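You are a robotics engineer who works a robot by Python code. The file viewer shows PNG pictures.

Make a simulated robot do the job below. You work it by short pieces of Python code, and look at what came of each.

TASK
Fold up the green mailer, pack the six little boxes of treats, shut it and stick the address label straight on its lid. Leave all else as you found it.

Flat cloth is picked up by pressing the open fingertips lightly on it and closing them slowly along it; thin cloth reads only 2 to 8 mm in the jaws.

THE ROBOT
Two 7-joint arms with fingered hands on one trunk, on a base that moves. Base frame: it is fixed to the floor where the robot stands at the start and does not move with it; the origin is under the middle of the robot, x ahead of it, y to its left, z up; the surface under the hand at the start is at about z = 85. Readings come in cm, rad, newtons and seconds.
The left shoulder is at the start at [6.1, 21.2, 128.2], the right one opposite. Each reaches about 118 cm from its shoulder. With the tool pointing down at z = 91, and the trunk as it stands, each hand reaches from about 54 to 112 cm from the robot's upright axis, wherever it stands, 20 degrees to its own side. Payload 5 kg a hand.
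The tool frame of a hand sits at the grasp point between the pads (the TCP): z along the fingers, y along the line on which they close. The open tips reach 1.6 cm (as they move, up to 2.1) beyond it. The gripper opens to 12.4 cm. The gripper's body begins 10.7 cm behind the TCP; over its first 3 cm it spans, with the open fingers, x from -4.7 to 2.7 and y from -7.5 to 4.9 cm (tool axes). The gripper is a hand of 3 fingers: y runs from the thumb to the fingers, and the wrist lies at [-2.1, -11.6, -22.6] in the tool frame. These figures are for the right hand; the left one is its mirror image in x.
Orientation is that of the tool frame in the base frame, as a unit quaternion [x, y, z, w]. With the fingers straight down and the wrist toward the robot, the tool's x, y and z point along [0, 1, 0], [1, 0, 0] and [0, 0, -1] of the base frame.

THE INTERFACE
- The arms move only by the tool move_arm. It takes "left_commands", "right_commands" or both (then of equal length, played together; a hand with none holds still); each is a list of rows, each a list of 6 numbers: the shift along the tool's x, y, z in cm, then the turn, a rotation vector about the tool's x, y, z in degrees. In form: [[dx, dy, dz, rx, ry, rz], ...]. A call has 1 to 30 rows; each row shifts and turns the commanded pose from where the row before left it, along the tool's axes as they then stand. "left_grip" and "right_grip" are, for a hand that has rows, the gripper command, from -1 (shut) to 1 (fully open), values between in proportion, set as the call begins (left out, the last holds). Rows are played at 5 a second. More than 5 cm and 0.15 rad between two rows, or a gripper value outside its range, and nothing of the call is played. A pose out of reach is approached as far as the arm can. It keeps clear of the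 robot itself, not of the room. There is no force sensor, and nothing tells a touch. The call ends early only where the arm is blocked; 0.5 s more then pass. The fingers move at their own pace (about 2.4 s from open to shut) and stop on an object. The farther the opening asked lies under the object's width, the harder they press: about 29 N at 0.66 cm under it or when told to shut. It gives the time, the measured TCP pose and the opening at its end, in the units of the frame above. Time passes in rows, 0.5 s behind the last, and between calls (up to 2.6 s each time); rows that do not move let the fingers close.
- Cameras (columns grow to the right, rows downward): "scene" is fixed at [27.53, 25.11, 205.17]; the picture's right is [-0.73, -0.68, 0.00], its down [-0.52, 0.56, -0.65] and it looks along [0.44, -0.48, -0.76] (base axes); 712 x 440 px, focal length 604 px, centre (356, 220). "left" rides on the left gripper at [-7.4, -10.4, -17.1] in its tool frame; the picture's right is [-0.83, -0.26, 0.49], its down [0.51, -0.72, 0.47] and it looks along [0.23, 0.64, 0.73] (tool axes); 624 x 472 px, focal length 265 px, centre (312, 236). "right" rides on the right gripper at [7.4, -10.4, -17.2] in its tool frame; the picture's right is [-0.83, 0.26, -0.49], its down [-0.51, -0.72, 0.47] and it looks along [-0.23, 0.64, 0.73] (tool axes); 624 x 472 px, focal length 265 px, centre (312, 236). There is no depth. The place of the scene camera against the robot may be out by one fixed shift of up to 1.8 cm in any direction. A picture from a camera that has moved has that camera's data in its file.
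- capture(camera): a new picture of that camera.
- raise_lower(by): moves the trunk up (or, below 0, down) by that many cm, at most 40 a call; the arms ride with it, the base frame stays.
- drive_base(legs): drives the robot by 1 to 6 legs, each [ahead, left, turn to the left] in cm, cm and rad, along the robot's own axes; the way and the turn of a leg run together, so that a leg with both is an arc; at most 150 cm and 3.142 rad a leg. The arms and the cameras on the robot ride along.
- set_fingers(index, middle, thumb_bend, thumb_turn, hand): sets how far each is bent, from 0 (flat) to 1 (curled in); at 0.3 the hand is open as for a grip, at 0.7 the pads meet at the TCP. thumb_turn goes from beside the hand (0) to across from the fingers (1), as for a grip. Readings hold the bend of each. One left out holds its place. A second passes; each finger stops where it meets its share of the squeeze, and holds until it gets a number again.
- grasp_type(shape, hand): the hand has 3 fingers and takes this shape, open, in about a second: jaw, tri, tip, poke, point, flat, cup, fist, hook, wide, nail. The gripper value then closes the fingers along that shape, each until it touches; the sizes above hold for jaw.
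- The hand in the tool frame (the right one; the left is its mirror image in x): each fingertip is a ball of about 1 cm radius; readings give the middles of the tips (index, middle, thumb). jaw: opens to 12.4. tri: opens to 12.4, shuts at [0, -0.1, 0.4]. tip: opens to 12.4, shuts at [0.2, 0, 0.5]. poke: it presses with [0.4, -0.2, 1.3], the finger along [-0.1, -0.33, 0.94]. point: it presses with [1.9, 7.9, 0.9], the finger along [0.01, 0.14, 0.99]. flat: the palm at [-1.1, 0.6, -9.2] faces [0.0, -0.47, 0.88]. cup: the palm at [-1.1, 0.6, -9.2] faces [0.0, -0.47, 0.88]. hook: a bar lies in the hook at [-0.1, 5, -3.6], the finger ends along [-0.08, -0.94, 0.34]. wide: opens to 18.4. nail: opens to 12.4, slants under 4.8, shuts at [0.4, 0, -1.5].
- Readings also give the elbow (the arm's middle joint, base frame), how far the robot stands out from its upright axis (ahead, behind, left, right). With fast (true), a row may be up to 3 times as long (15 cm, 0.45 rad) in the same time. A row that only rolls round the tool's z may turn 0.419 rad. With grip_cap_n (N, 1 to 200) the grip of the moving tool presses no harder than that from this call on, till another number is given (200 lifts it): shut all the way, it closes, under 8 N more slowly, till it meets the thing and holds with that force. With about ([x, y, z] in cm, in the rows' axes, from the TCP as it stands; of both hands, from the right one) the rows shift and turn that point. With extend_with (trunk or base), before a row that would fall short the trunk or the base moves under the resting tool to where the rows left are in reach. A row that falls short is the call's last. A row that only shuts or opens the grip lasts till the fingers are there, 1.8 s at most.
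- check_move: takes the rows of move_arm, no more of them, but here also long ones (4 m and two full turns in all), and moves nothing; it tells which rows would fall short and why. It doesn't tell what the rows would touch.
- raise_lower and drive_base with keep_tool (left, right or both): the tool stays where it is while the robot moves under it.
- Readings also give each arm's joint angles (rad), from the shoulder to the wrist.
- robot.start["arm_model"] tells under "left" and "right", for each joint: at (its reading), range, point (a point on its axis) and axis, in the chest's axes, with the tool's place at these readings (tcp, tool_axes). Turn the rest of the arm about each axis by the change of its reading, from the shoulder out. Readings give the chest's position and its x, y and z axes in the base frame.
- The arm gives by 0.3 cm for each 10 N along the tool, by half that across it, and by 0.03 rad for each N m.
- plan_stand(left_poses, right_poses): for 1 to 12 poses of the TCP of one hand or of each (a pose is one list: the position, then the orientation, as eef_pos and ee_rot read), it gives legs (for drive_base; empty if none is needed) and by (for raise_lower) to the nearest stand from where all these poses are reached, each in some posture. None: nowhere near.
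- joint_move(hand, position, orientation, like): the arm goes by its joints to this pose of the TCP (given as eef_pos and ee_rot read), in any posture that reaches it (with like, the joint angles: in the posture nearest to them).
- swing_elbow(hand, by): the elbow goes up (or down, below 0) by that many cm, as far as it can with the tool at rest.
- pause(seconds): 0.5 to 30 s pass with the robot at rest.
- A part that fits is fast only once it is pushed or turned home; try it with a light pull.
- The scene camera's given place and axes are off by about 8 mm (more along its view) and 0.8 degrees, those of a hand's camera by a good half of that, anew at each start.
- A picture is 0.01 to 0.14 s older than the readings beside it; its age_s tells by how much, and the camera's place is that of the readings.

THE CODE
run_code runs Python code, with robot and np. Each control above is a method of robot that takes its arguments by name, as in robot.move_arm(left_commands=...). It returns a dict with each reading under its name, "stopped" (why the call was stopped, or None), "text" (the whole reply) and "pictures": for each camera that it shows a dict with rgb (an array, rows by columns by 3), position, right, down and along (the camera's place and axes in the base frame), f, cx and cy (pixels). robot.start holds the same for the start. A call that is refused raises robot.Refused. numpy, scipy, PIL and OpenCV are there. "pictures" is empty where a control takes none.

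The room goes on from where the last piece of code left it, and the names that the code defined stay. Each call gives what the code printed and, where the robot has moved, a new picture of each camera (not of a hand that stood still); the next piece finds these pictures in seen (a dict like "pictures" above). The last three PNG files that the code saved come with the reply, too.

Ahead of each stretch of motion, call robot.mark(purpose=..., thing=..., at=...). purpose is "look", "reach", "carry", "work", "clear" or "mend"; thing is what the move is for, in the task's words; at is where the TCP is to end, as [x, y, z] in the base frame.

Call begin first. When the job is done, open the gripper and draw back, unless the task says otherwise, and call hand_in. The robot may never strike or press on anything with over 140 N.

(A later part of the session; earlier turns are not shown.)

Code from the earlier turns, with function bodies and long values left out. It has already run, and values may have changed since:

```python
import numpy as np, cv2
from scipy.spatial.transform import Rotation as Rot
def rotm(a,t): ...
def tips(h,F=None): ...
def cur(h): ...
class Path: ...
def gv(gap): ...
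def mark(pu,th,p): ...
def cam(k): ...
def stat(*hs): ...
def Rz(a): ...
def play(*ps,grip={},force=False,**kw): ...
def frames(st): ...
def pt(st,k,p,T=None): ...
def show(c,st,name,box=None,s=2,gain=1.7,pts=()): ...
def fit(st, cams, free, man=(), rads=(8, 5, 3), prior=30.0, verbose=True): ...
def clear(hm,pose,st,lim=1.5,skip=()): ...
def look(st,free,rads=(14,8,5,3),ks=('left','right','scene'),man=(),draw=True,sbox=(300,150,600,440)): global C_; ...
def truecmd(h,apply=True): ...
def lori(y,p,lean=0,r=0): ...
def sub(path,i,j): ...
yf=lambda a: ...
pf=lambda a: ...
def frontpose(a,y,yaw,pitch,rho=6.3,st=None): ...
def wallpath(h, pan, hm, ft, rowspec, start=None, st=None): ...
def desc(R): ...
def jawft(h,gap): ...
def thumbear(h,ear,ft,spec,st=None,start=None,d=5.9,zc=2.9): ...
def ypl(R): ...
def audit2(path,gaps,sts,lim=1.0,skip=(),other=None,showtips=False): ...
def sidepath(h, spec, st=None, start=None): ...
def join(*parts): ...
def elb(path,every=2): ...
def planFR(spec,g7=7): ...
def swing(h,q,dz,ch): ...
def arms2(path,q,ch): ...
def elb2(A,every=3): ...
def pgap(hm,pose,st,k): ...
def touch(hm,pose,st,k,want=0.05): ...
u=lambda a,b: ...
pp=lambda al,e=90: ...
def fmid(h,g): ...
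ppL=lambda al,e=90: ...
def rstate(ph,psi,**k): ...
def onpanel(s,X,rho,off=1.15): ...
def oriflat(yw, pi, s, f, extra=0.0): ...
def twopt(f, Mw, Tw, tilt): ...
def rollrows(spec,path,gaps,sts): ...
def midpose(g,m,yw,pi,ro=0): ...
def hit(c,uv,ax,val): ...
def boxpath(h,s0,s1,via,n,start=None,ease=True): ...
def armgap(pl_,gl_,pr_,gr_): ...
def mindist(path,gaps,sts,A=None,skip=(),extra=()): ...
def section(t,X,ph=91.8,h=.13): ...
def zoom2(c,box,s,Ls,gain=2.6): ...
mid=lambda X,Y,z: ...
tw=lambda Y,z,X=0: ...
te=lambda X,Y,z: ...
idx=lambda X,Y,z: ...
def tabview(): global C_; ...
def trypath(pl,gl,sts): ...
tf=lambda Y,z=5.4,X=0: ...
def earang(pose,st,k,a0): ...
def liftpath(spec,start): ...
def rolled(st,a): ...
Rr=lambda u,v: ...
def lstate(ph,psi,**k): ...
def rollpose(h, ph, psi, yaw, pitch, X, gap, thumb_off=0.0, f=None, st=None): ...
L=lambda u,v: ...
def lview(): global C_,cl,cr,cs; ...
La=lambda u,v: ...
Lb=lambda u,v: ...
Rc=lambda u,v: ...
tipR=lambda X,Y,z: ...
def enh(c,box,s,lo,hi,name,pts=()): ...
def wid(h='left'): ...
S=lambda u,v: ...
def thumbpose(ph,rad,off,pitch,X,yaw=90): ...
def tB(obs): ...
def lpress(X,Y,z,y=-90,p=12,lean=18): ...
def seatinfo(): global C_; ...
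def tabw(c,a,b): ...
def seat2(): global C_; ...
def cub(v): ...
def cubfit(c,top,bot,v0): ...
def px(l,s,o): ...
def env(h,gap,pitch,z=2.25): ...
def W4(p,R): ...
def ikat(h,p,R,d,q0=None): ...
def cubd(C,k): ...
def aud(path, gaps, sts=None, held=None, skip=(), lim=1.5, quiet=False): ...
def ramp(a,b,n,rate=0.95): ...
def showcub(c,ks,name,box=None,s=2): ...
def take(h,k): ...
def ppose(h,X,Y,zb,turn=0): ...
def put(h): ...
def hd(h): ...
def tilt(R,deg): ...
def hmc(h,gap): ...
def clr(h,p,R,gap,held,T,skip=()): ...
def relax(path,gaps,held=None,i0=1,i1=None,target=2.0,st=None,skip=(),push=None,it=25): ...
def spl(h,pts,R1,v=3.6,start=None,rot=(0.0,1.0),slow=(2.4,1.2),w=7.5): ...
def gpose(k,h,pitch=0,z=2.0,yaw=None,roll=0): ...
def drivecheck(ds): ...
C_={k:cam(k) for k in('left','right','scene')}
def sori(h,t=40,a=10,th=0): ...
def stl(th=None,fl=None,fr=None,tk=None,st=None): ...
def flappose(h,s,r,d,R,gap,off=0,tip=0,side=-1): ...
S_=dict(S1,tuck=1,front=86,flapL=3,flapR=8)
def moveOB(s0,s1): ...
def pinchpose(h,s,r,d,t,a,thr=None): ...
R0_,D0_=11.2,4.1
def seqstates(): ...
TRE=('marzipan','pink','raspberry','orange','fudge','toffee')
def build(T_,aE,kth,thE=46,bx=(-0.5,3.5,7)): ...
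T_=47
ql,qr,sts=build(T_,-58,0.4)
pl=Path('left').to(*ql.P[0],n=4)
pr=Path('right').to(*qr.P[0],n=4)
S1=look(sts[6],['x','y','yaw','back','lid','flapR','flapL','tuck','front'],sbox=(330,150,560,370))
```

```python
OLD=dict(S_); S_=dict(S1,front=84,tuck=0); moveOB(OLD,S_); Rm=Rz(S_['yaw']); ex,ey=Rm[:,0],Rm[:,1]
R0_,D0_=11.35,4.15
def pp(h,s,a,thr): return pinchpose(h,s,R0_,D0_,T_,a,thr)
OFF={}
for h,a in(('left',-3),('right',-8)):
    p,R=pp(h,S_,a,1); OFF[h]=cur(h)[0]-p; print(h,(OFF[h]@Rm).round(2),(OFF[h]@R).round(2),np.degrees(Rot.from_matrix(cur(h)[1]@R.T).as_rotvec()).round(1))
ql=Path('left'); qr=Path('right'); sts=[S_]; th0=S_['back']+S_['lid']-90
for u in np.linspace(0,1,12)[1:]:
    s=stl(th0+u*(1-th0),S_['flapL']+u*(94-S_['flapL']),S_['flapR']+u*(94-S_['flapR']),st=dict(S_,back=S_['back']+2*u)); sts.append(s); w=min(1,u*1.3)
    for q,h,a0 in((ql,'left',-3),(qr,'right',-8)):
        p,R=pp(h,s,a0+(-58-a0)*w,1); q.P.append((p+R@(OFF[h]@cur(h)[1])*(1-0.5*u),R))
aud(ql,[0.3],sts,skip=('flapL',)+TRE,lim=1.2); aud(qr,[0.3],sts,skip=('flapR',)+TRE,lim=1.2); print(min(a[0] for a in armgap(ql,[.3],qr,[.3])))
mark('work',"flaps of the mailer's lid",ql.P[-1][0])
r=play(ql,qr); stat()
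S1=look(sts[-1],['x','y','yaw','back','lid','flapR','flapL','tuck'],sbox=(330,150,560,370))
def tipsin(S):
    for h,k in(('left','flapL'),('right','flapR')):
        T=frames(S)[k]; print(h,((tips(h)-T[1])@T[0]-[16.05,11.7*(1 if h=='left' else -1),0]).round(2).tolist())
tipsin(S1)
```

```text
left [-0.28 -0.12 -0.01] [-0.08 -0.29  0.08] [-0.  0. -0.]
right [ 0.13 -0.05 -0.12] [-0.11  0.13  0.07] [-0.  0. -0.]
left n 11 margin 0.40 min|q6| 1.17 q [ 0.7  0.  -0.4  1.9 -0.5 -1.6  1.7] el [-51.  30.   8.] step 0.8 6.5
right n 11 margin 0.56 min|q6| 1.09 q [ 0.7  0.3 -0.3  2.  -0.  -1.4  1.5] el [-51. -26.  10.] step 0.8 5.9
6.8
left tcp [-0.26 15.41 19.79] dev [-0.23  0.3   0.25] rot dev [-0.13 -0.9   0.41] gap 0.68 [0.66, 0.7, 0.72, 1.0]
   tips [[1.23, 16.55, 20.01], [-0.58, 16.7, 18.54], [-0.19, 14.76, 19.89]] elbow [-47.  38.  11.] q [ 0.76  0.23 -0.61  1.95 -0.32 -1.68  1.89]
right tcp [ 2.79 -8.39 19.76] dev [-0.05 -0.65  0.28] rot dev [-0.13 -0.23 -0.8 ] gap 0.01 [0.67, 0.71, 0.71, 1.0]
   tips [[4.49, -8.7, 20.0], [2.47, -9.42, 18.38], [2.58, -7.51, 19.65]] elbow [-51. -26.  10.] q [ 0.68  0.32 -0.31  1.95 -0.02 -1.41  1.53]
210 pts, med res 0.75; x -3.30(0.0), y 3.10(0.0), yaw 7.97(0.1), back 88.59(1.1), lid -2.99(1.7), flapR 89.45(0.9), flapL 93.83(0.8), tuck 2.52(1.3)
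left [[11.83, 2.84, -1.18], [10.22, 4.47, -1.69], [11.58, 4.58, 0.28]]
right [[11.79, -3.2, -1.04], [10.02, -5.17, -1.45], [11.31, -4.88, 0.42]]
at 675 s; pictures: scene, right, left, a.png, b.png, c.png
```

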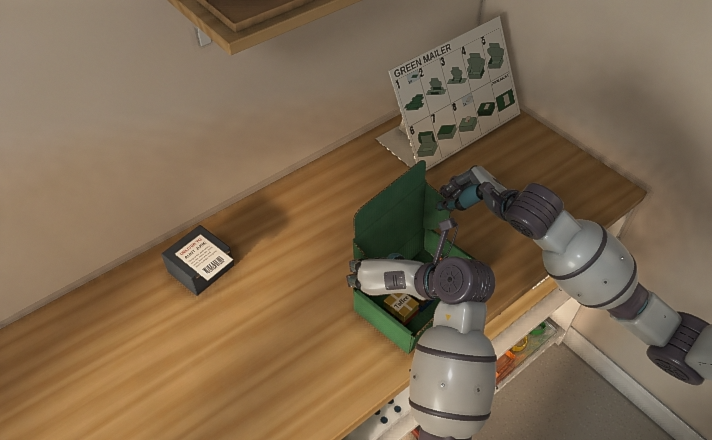

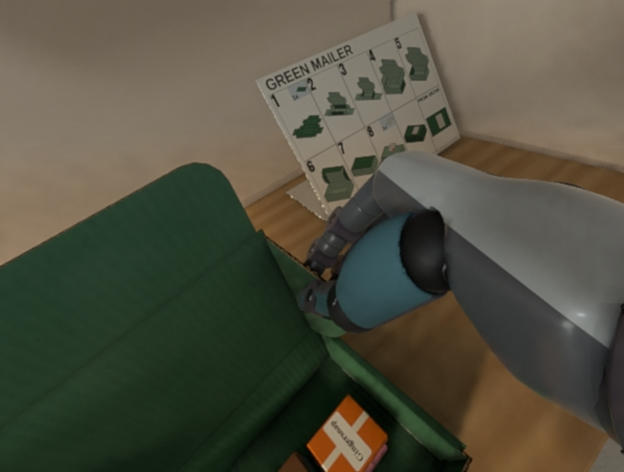

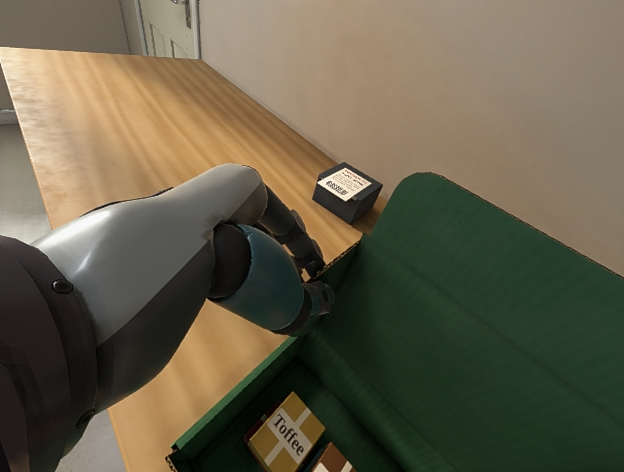

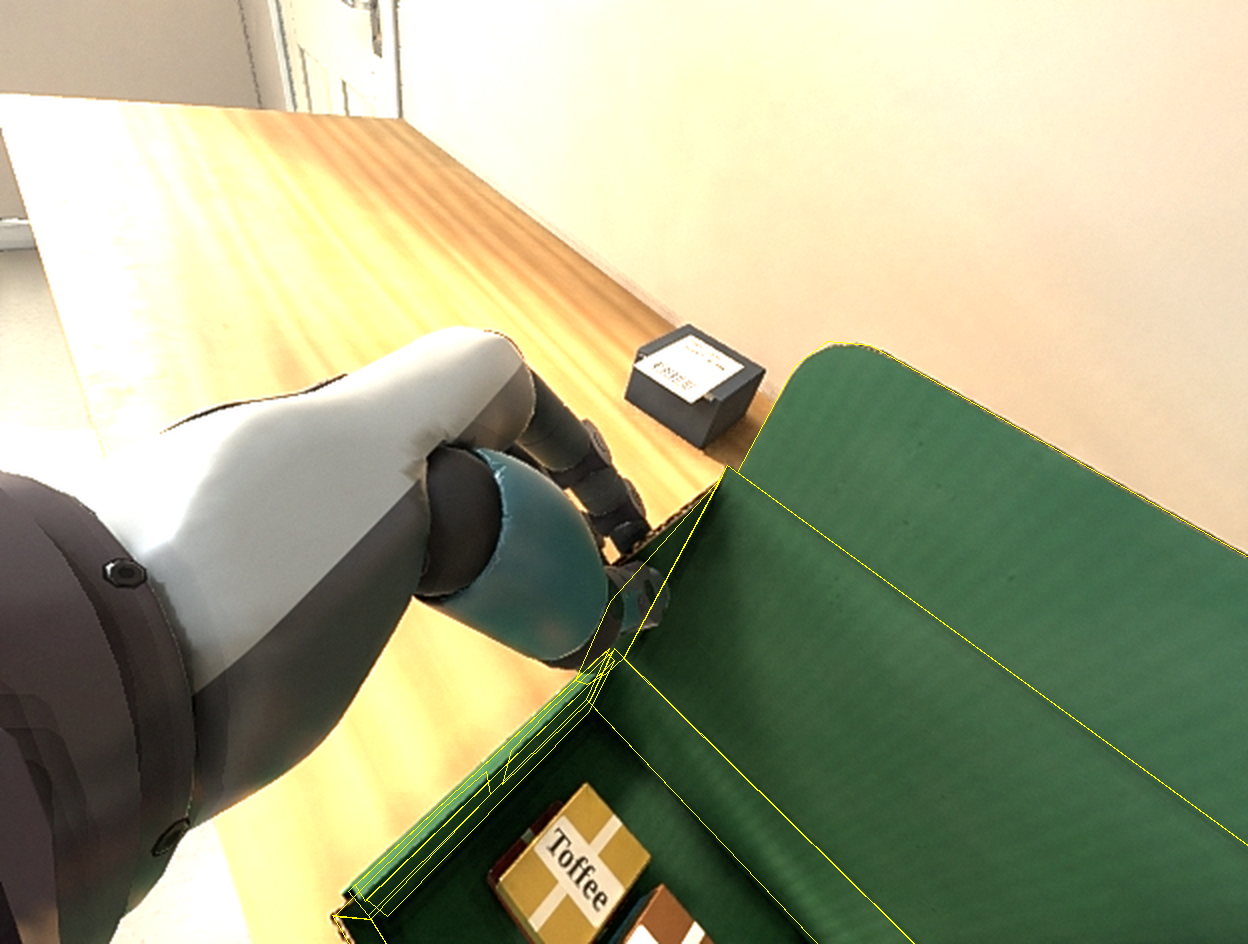

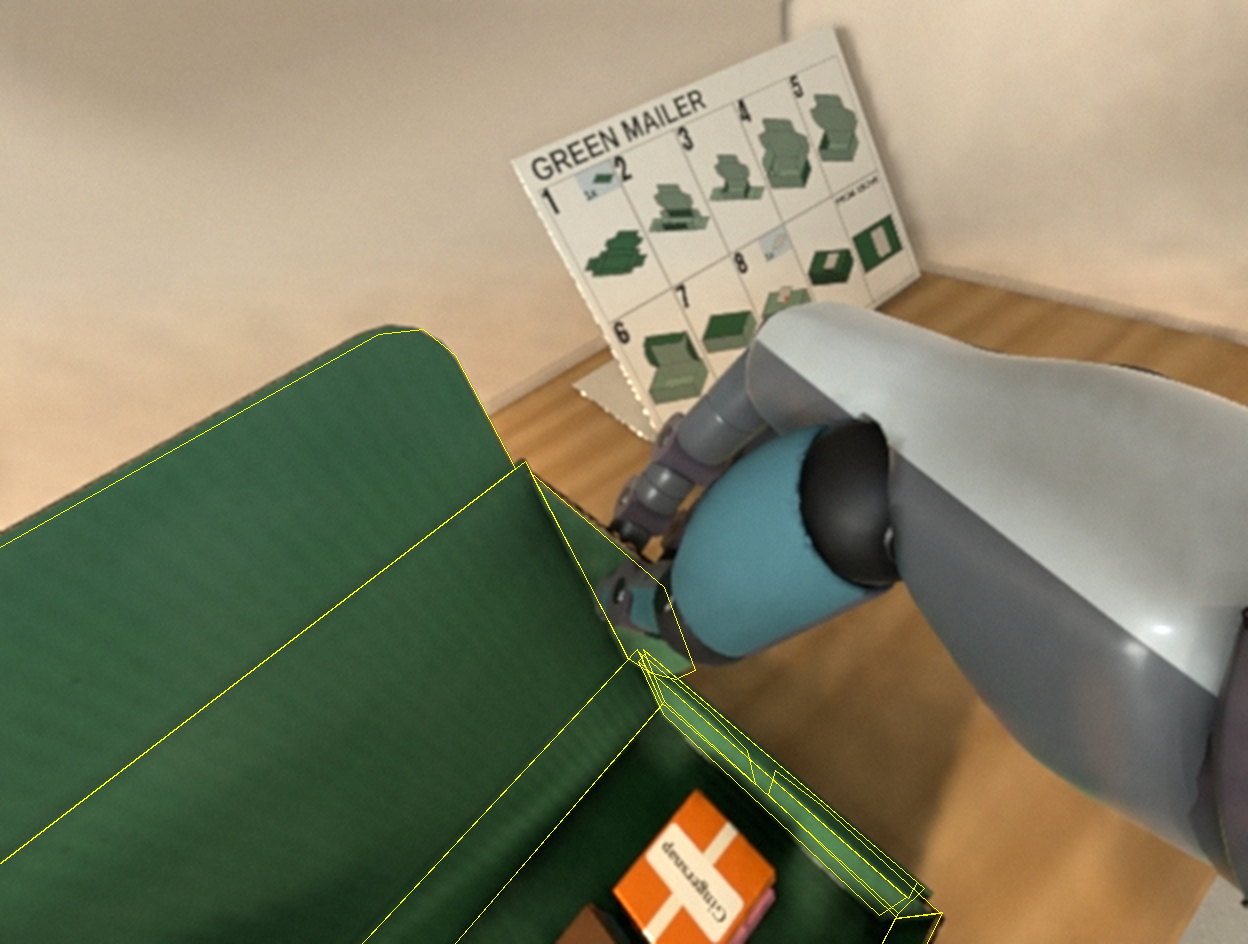

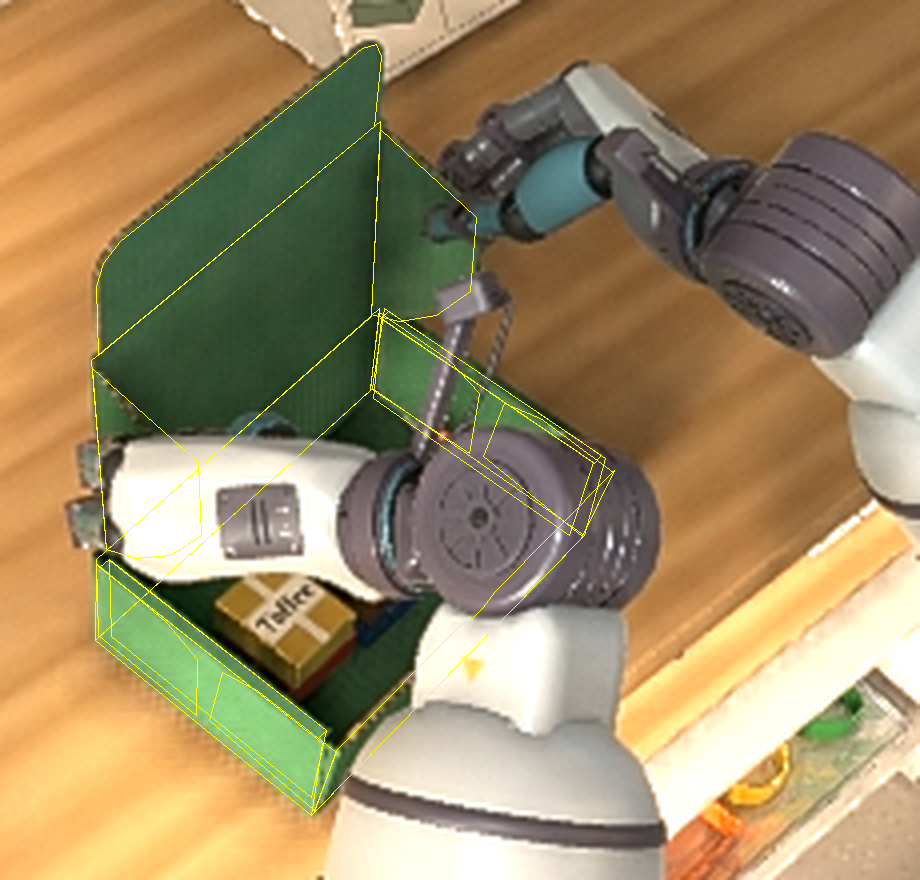

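```python
OLD=dict(S_); S_=dict(S1,back=87,lid=S1['lid']+1.6,tuck=0); moveOB(OLD,S_); Rm=Rz(S_['yaw']); ex,ey=Rm[:,0],Rm[:,1]
def lidturn(h,dth,n,kth=0.4,inw=0,dr=0,start=None):
    sy=1 if h=='left' else -1; H=pt(S_,'back',(16.05,0)); path=Path(h,start); p0,R0=path.P[-1]
    for i in range(1,n+1):
        u=i/n; Q=rotm(-ey,np.radians(dth*u)); v=p0-H; rad=v-(v@ey)*ey; rad/=np.linalg.norm(rad)
        path.P.append((H+Q@(v+rad*dr*min(1,2*u))-sy*inw*min(1,2*u)*ey,rotm(-ey,np.radians(dth*u*kth))@R0))
    return path
ql=lidturn('left',16,4,inw=0.45,dr=0.15); qr=lidturn('right',16,4,inw=0.45,dr=0.15)
mark('work',"lid of the mailer",ql.P[-1][0])
r=play(ql,qr,grip={'left':-0.99,'right':-0.99},grip_cap_n=7); stat()
S1=look(stl(12,94,94),['x','y','yaw','back','lid','flapR','flapL','tuck'],sbox=(330,150,560,370)); tipsin(S1)
enh(C_['left'],(250,220,400,400),6,0,110,'a.png'); enh(C_['right'],(240,220,390,400),6,0,110,'b.png')
```

```text
left tcp [-3.22 14.6  18.47] dev [-0.16  0.37  0.26] rot dev [-0.06 -0.43  0.67] gap 0.86 [0.64, 0.7, 0.73, 1.0]
   tips [[-1.56, 15.98, 18.9], [-3.42, 15.91, 17.21], [-3.19, 13.75, 18.5]] elbow [-51.  40.   9.] q [ 0.68  0.26 -0.68  2.01 -0.45 -1.62  1.98]
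right tcp [-0.49 -8.1  18.47] dev [-0.21 -0.38  0.41] rot dev [ 0.13 -0.28 -0.57] gap 0.14 [0.65, 0.71, 0.69, 1.0]
   tips [[1.24, -8.62, 18.83], [-0.58, -9.13, 17.04], [-0.96, -7.12, 18.23]] elbow [-56. -27.   7.] q [ 0.55  0.33 -0.31  2.04 -0.1  -1.28  1.59]
240 pts, med res 0.61; x -3.35(0.0), y 3.21(0.0), yaw 7.16(0.1), back 92.17(1.4), lid 0.94(2.1), flapR 96.29(0.8), flapL 97.74(0.8), tuck 18.97(1.2)
left [[11.13, 3.75, -1.27], [9.55, 5.65, -1.69], [10.84, 5.92, 0.47]]
right [[11.07, -4.09, -1.06], [9.39, -6.01, -1.55], [10.59, -6.3, 0.47]]
at 676 s; pictures: scene, right, left, c.png, a.png, b.png
```

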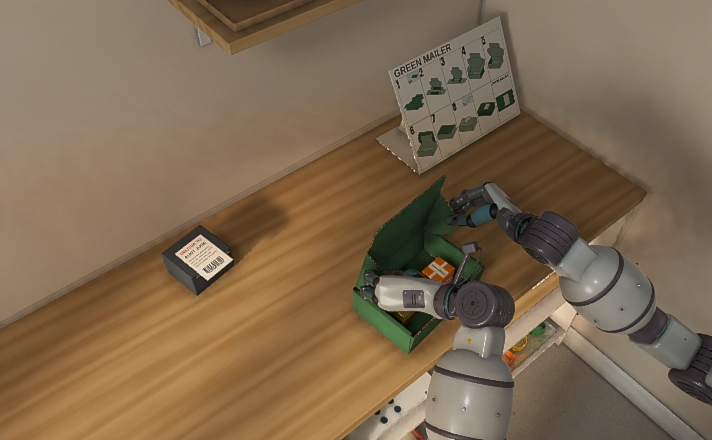

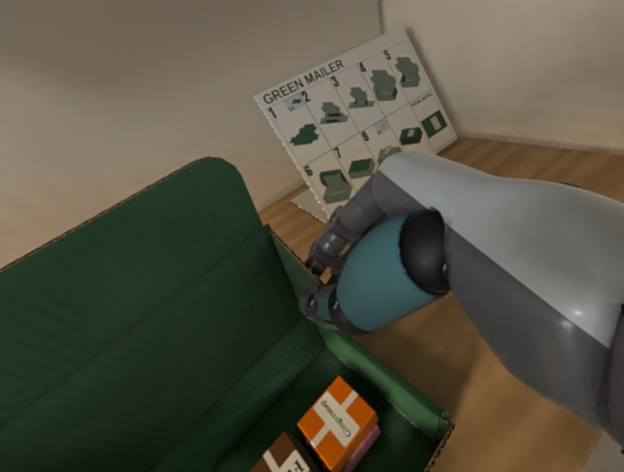

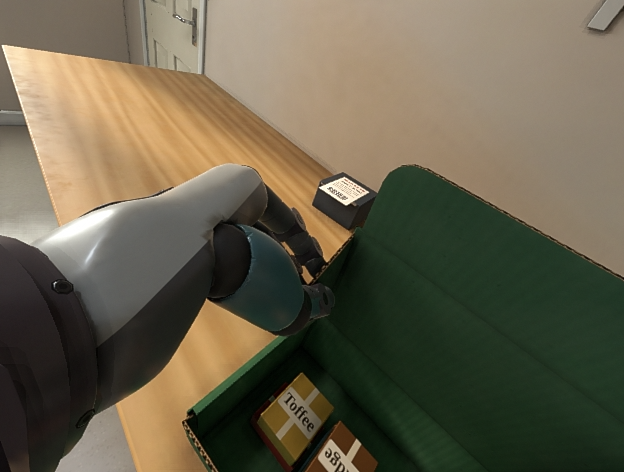

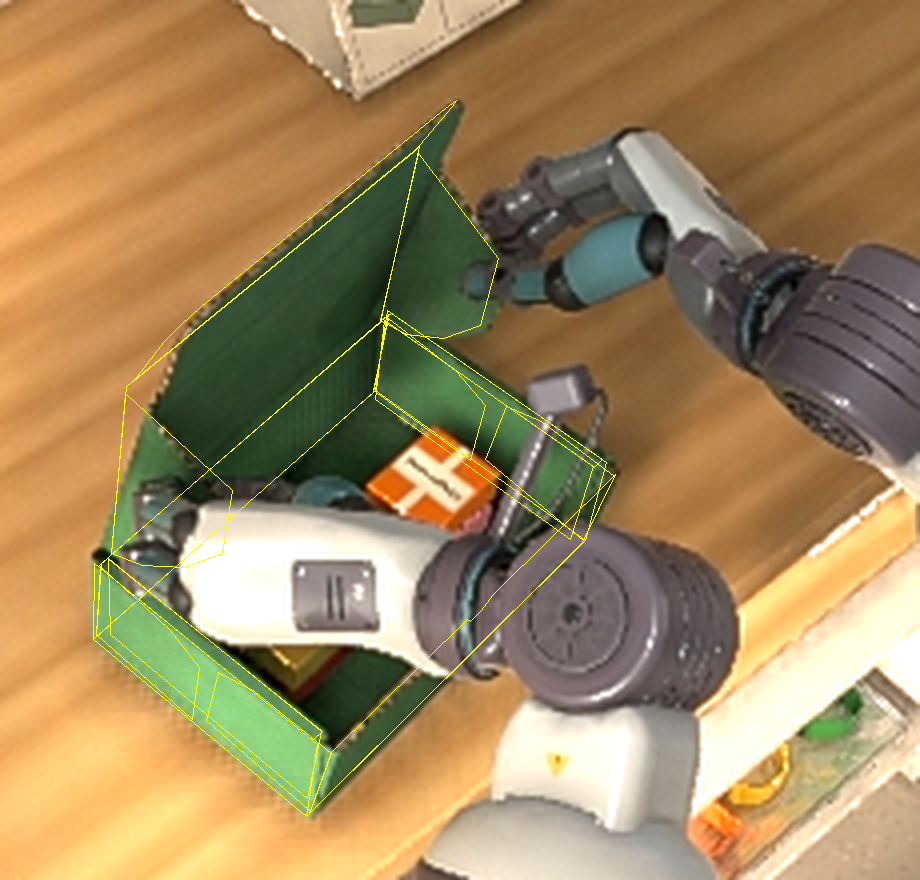

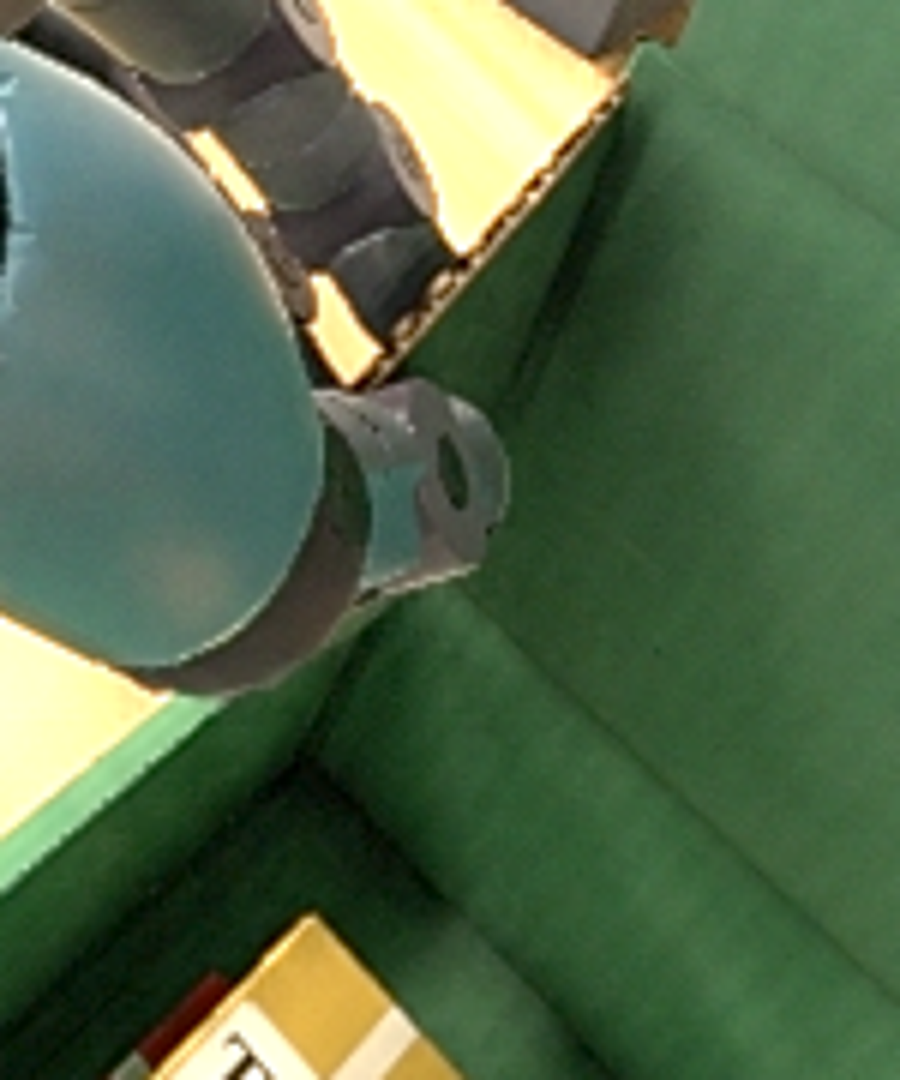

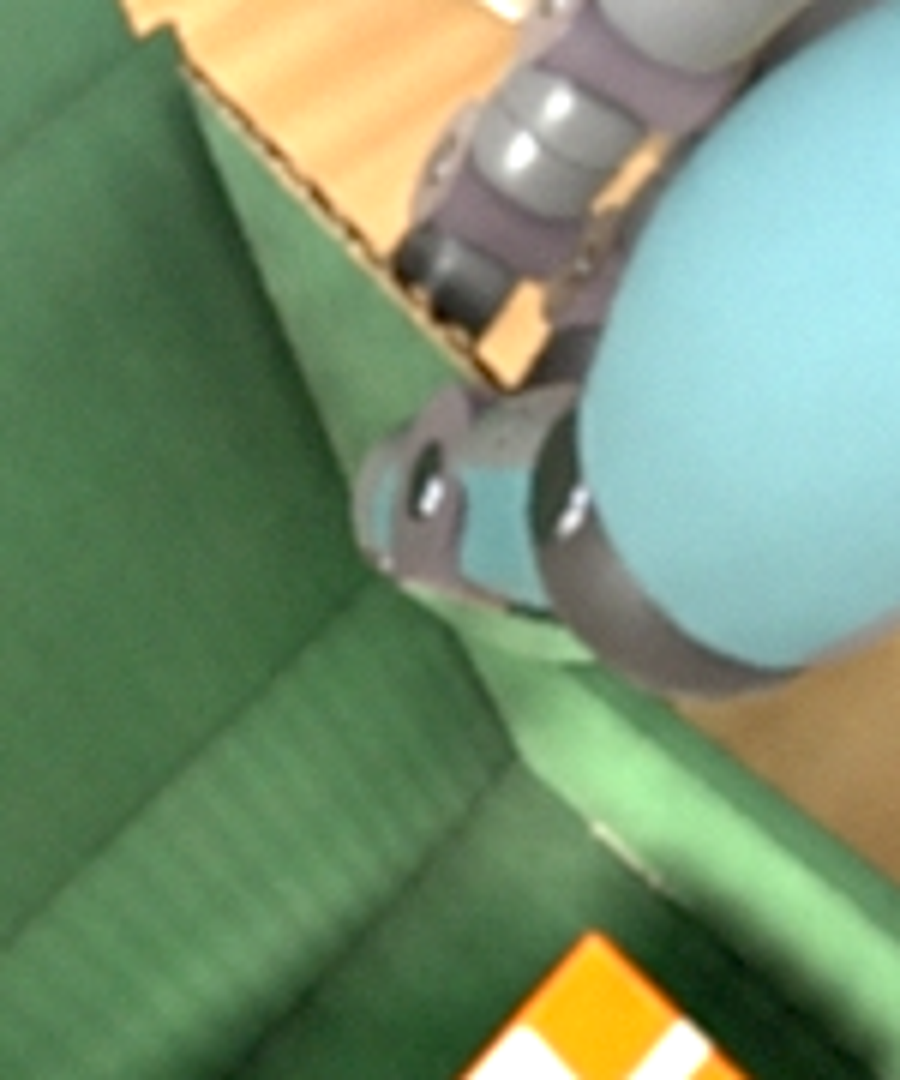

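```python
S1=fit(dict(stl(11,96,96),tuck=0,x=-3.3,y=3.15,yaw=7.4),[C_[k] for k in('left','right','scene')],['x','y','yaw','back','lid','flapR','flapL'],rads=(6,4,3)); tipsin(S1)
show(C_['left'],S1,'a.png'); show(C_['right'],S1,'b.png'); show(C_['scene'],S1,'c.png',(330,150,560,370),4)
```

```text
275 pts, med res 0.43; x -3.40(0.0), y 3.20(0.0), yaw 7.32(0.1), back 86.66(0.5), lid 14.76(0.5), flapR 97.37(0.7), flapL 104.29(0.8)
left [[11.72, 2.62, -1.43], [10.43, 4.66, -2.12], [11.7, 4.99, 0.04]]
right [[11.72, -3.15, -1.03], [10.34, -5.29, -1.58], [11.53, -5.43, 0.46]]
at 676 s; pictures: a.png, b.png, c.png
```

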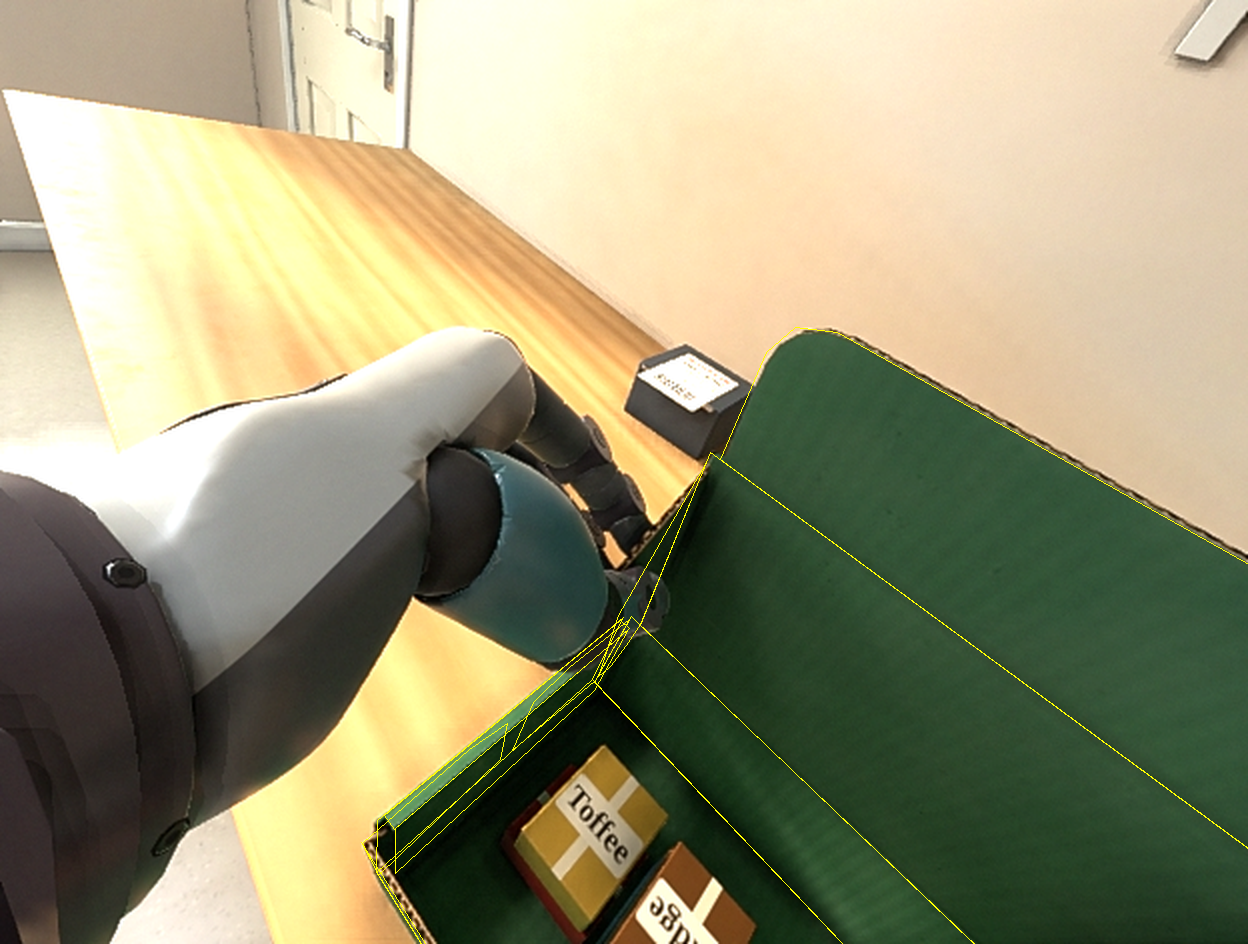

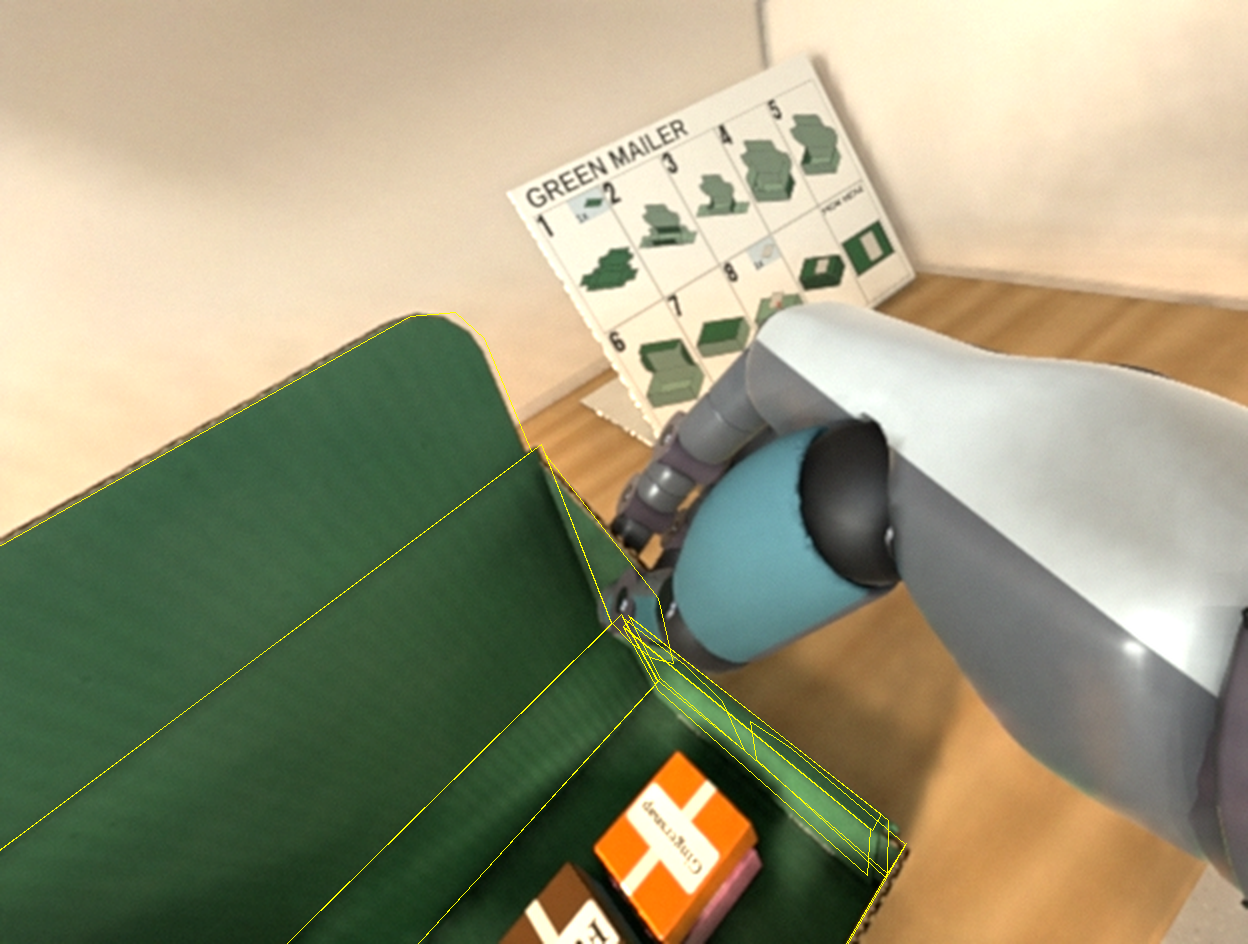

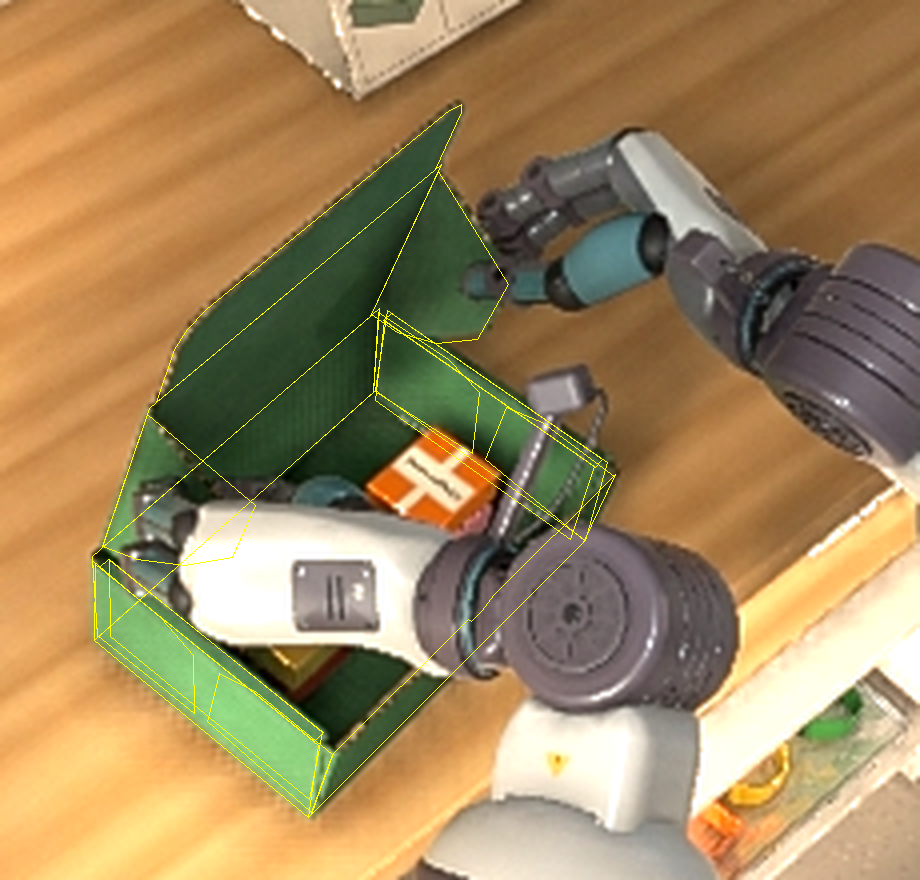

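```python
OLD=dict(S_); S_=dict(S1,flapL=97,flapR=96); moveOB(OLD,S_); Rm=Rz(S_['yaw']); ex,ey=Rm[:,0],Rm[:,1]
ql=lidturn('left',36,8,kth=0.45,dr=0.2); qr=lidturn('right',36,8,kth=0.45,dr=0.2)
sts=[stl(11.4+36*i/8) for i in range(9)]
dl=aud(ql,[0.4],sts,skip=('flapL',)+TRE,lim=1.6); dr=aud(qr,[0.4],sts,skip=('flapR',)+TRE,lim=1.6); ag=min(a[0] for a in armgap(ql,[.3],qr,[.3])); print(ag)
assert min(dl)>0.8 and min(dr)>0.8 and ag>3
mark('work',"lid of the mailer",ql.P[-1][0])
r=play(ql,qr); stat()
C_={k:cam(k) for k in('left','right','scene')}
S1=fit(dict(sts[-1]),[C_[k] for k in('left','right','scene')],['x','y','yaw','back','lid','flapR','flapL'],rads=(8,5,3)); tipsin(S1)
show(C_['left'],S1,'a.png'); show(C_['right'],S1,'b.png'); show(C_['scene'],S1,'c.png',(330,150,560,370),4)
```

```text
left n 8 margin 0.39 min|q6| 1.39 q [ 0.5  0.3 -0.8  2.  -0.8 -1.4  2.3] el [-59.  43.   6.] step 1.0 2.0
right n 8 margin 0.44 min|q6| 0.79 q [ 0.3  0.3 -0.3  2.  -0.4 -0.8  1.8] el [-69. -26.   4.] step 1.0 2.0
5.9
left tcp [-8.01 13.96 12.64] dev [-0.1   0.35  0.35] rot dev [-0.36 -0.74  0.6 ] gap 0.81 [0.63, 0.7, 0.68, 1.0]
   tips [[-6.54, 15.37, 13.64], [-7.82, 15.34, 11.28], [-8.15, 13.01, 12.32]] elbow [-59.  43.   6.] q [ 0.51  0.34 -0.81  2.   -0.82 -1.4   2.29]
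right tcp [-5.   -8.88 12.39] dev [ 0.04 -0.55  0.25] rot dev [ 0.   -0.49 -0.67] gap 0.06 [0.65, 0.71, 0.69, 1.0]
   tips [[-3.43, -9.42, 13.2], [-4.7, -9.86, 10.99], [-5.46, -7.69, 11.88]] elbow [-69. -26.   4.] q [ 0.26  0.3  -0.26  2.05 -0.41 -0.8   1.8 ]
306 pts, med res 0.57; x -3.31(0.0), y 3.31(0.0), yaw 7.50(0.1), back 84.70(0.3), lid 52.01(0.3), flapR 96.33(1.3), flapL 97.83(1.2)
left [[11.54, 2.95, -1.09], [10.85, 5.5, -1.58], [12.02, 5.48, 0.7]]
right [[11.35, -3.38, -1.28], [10.79, -5.84, -1.82], [11.74, -5.76, 0.44]]
at 678 s; pictures: scene, right, left, a.png, b.png, c.png
```

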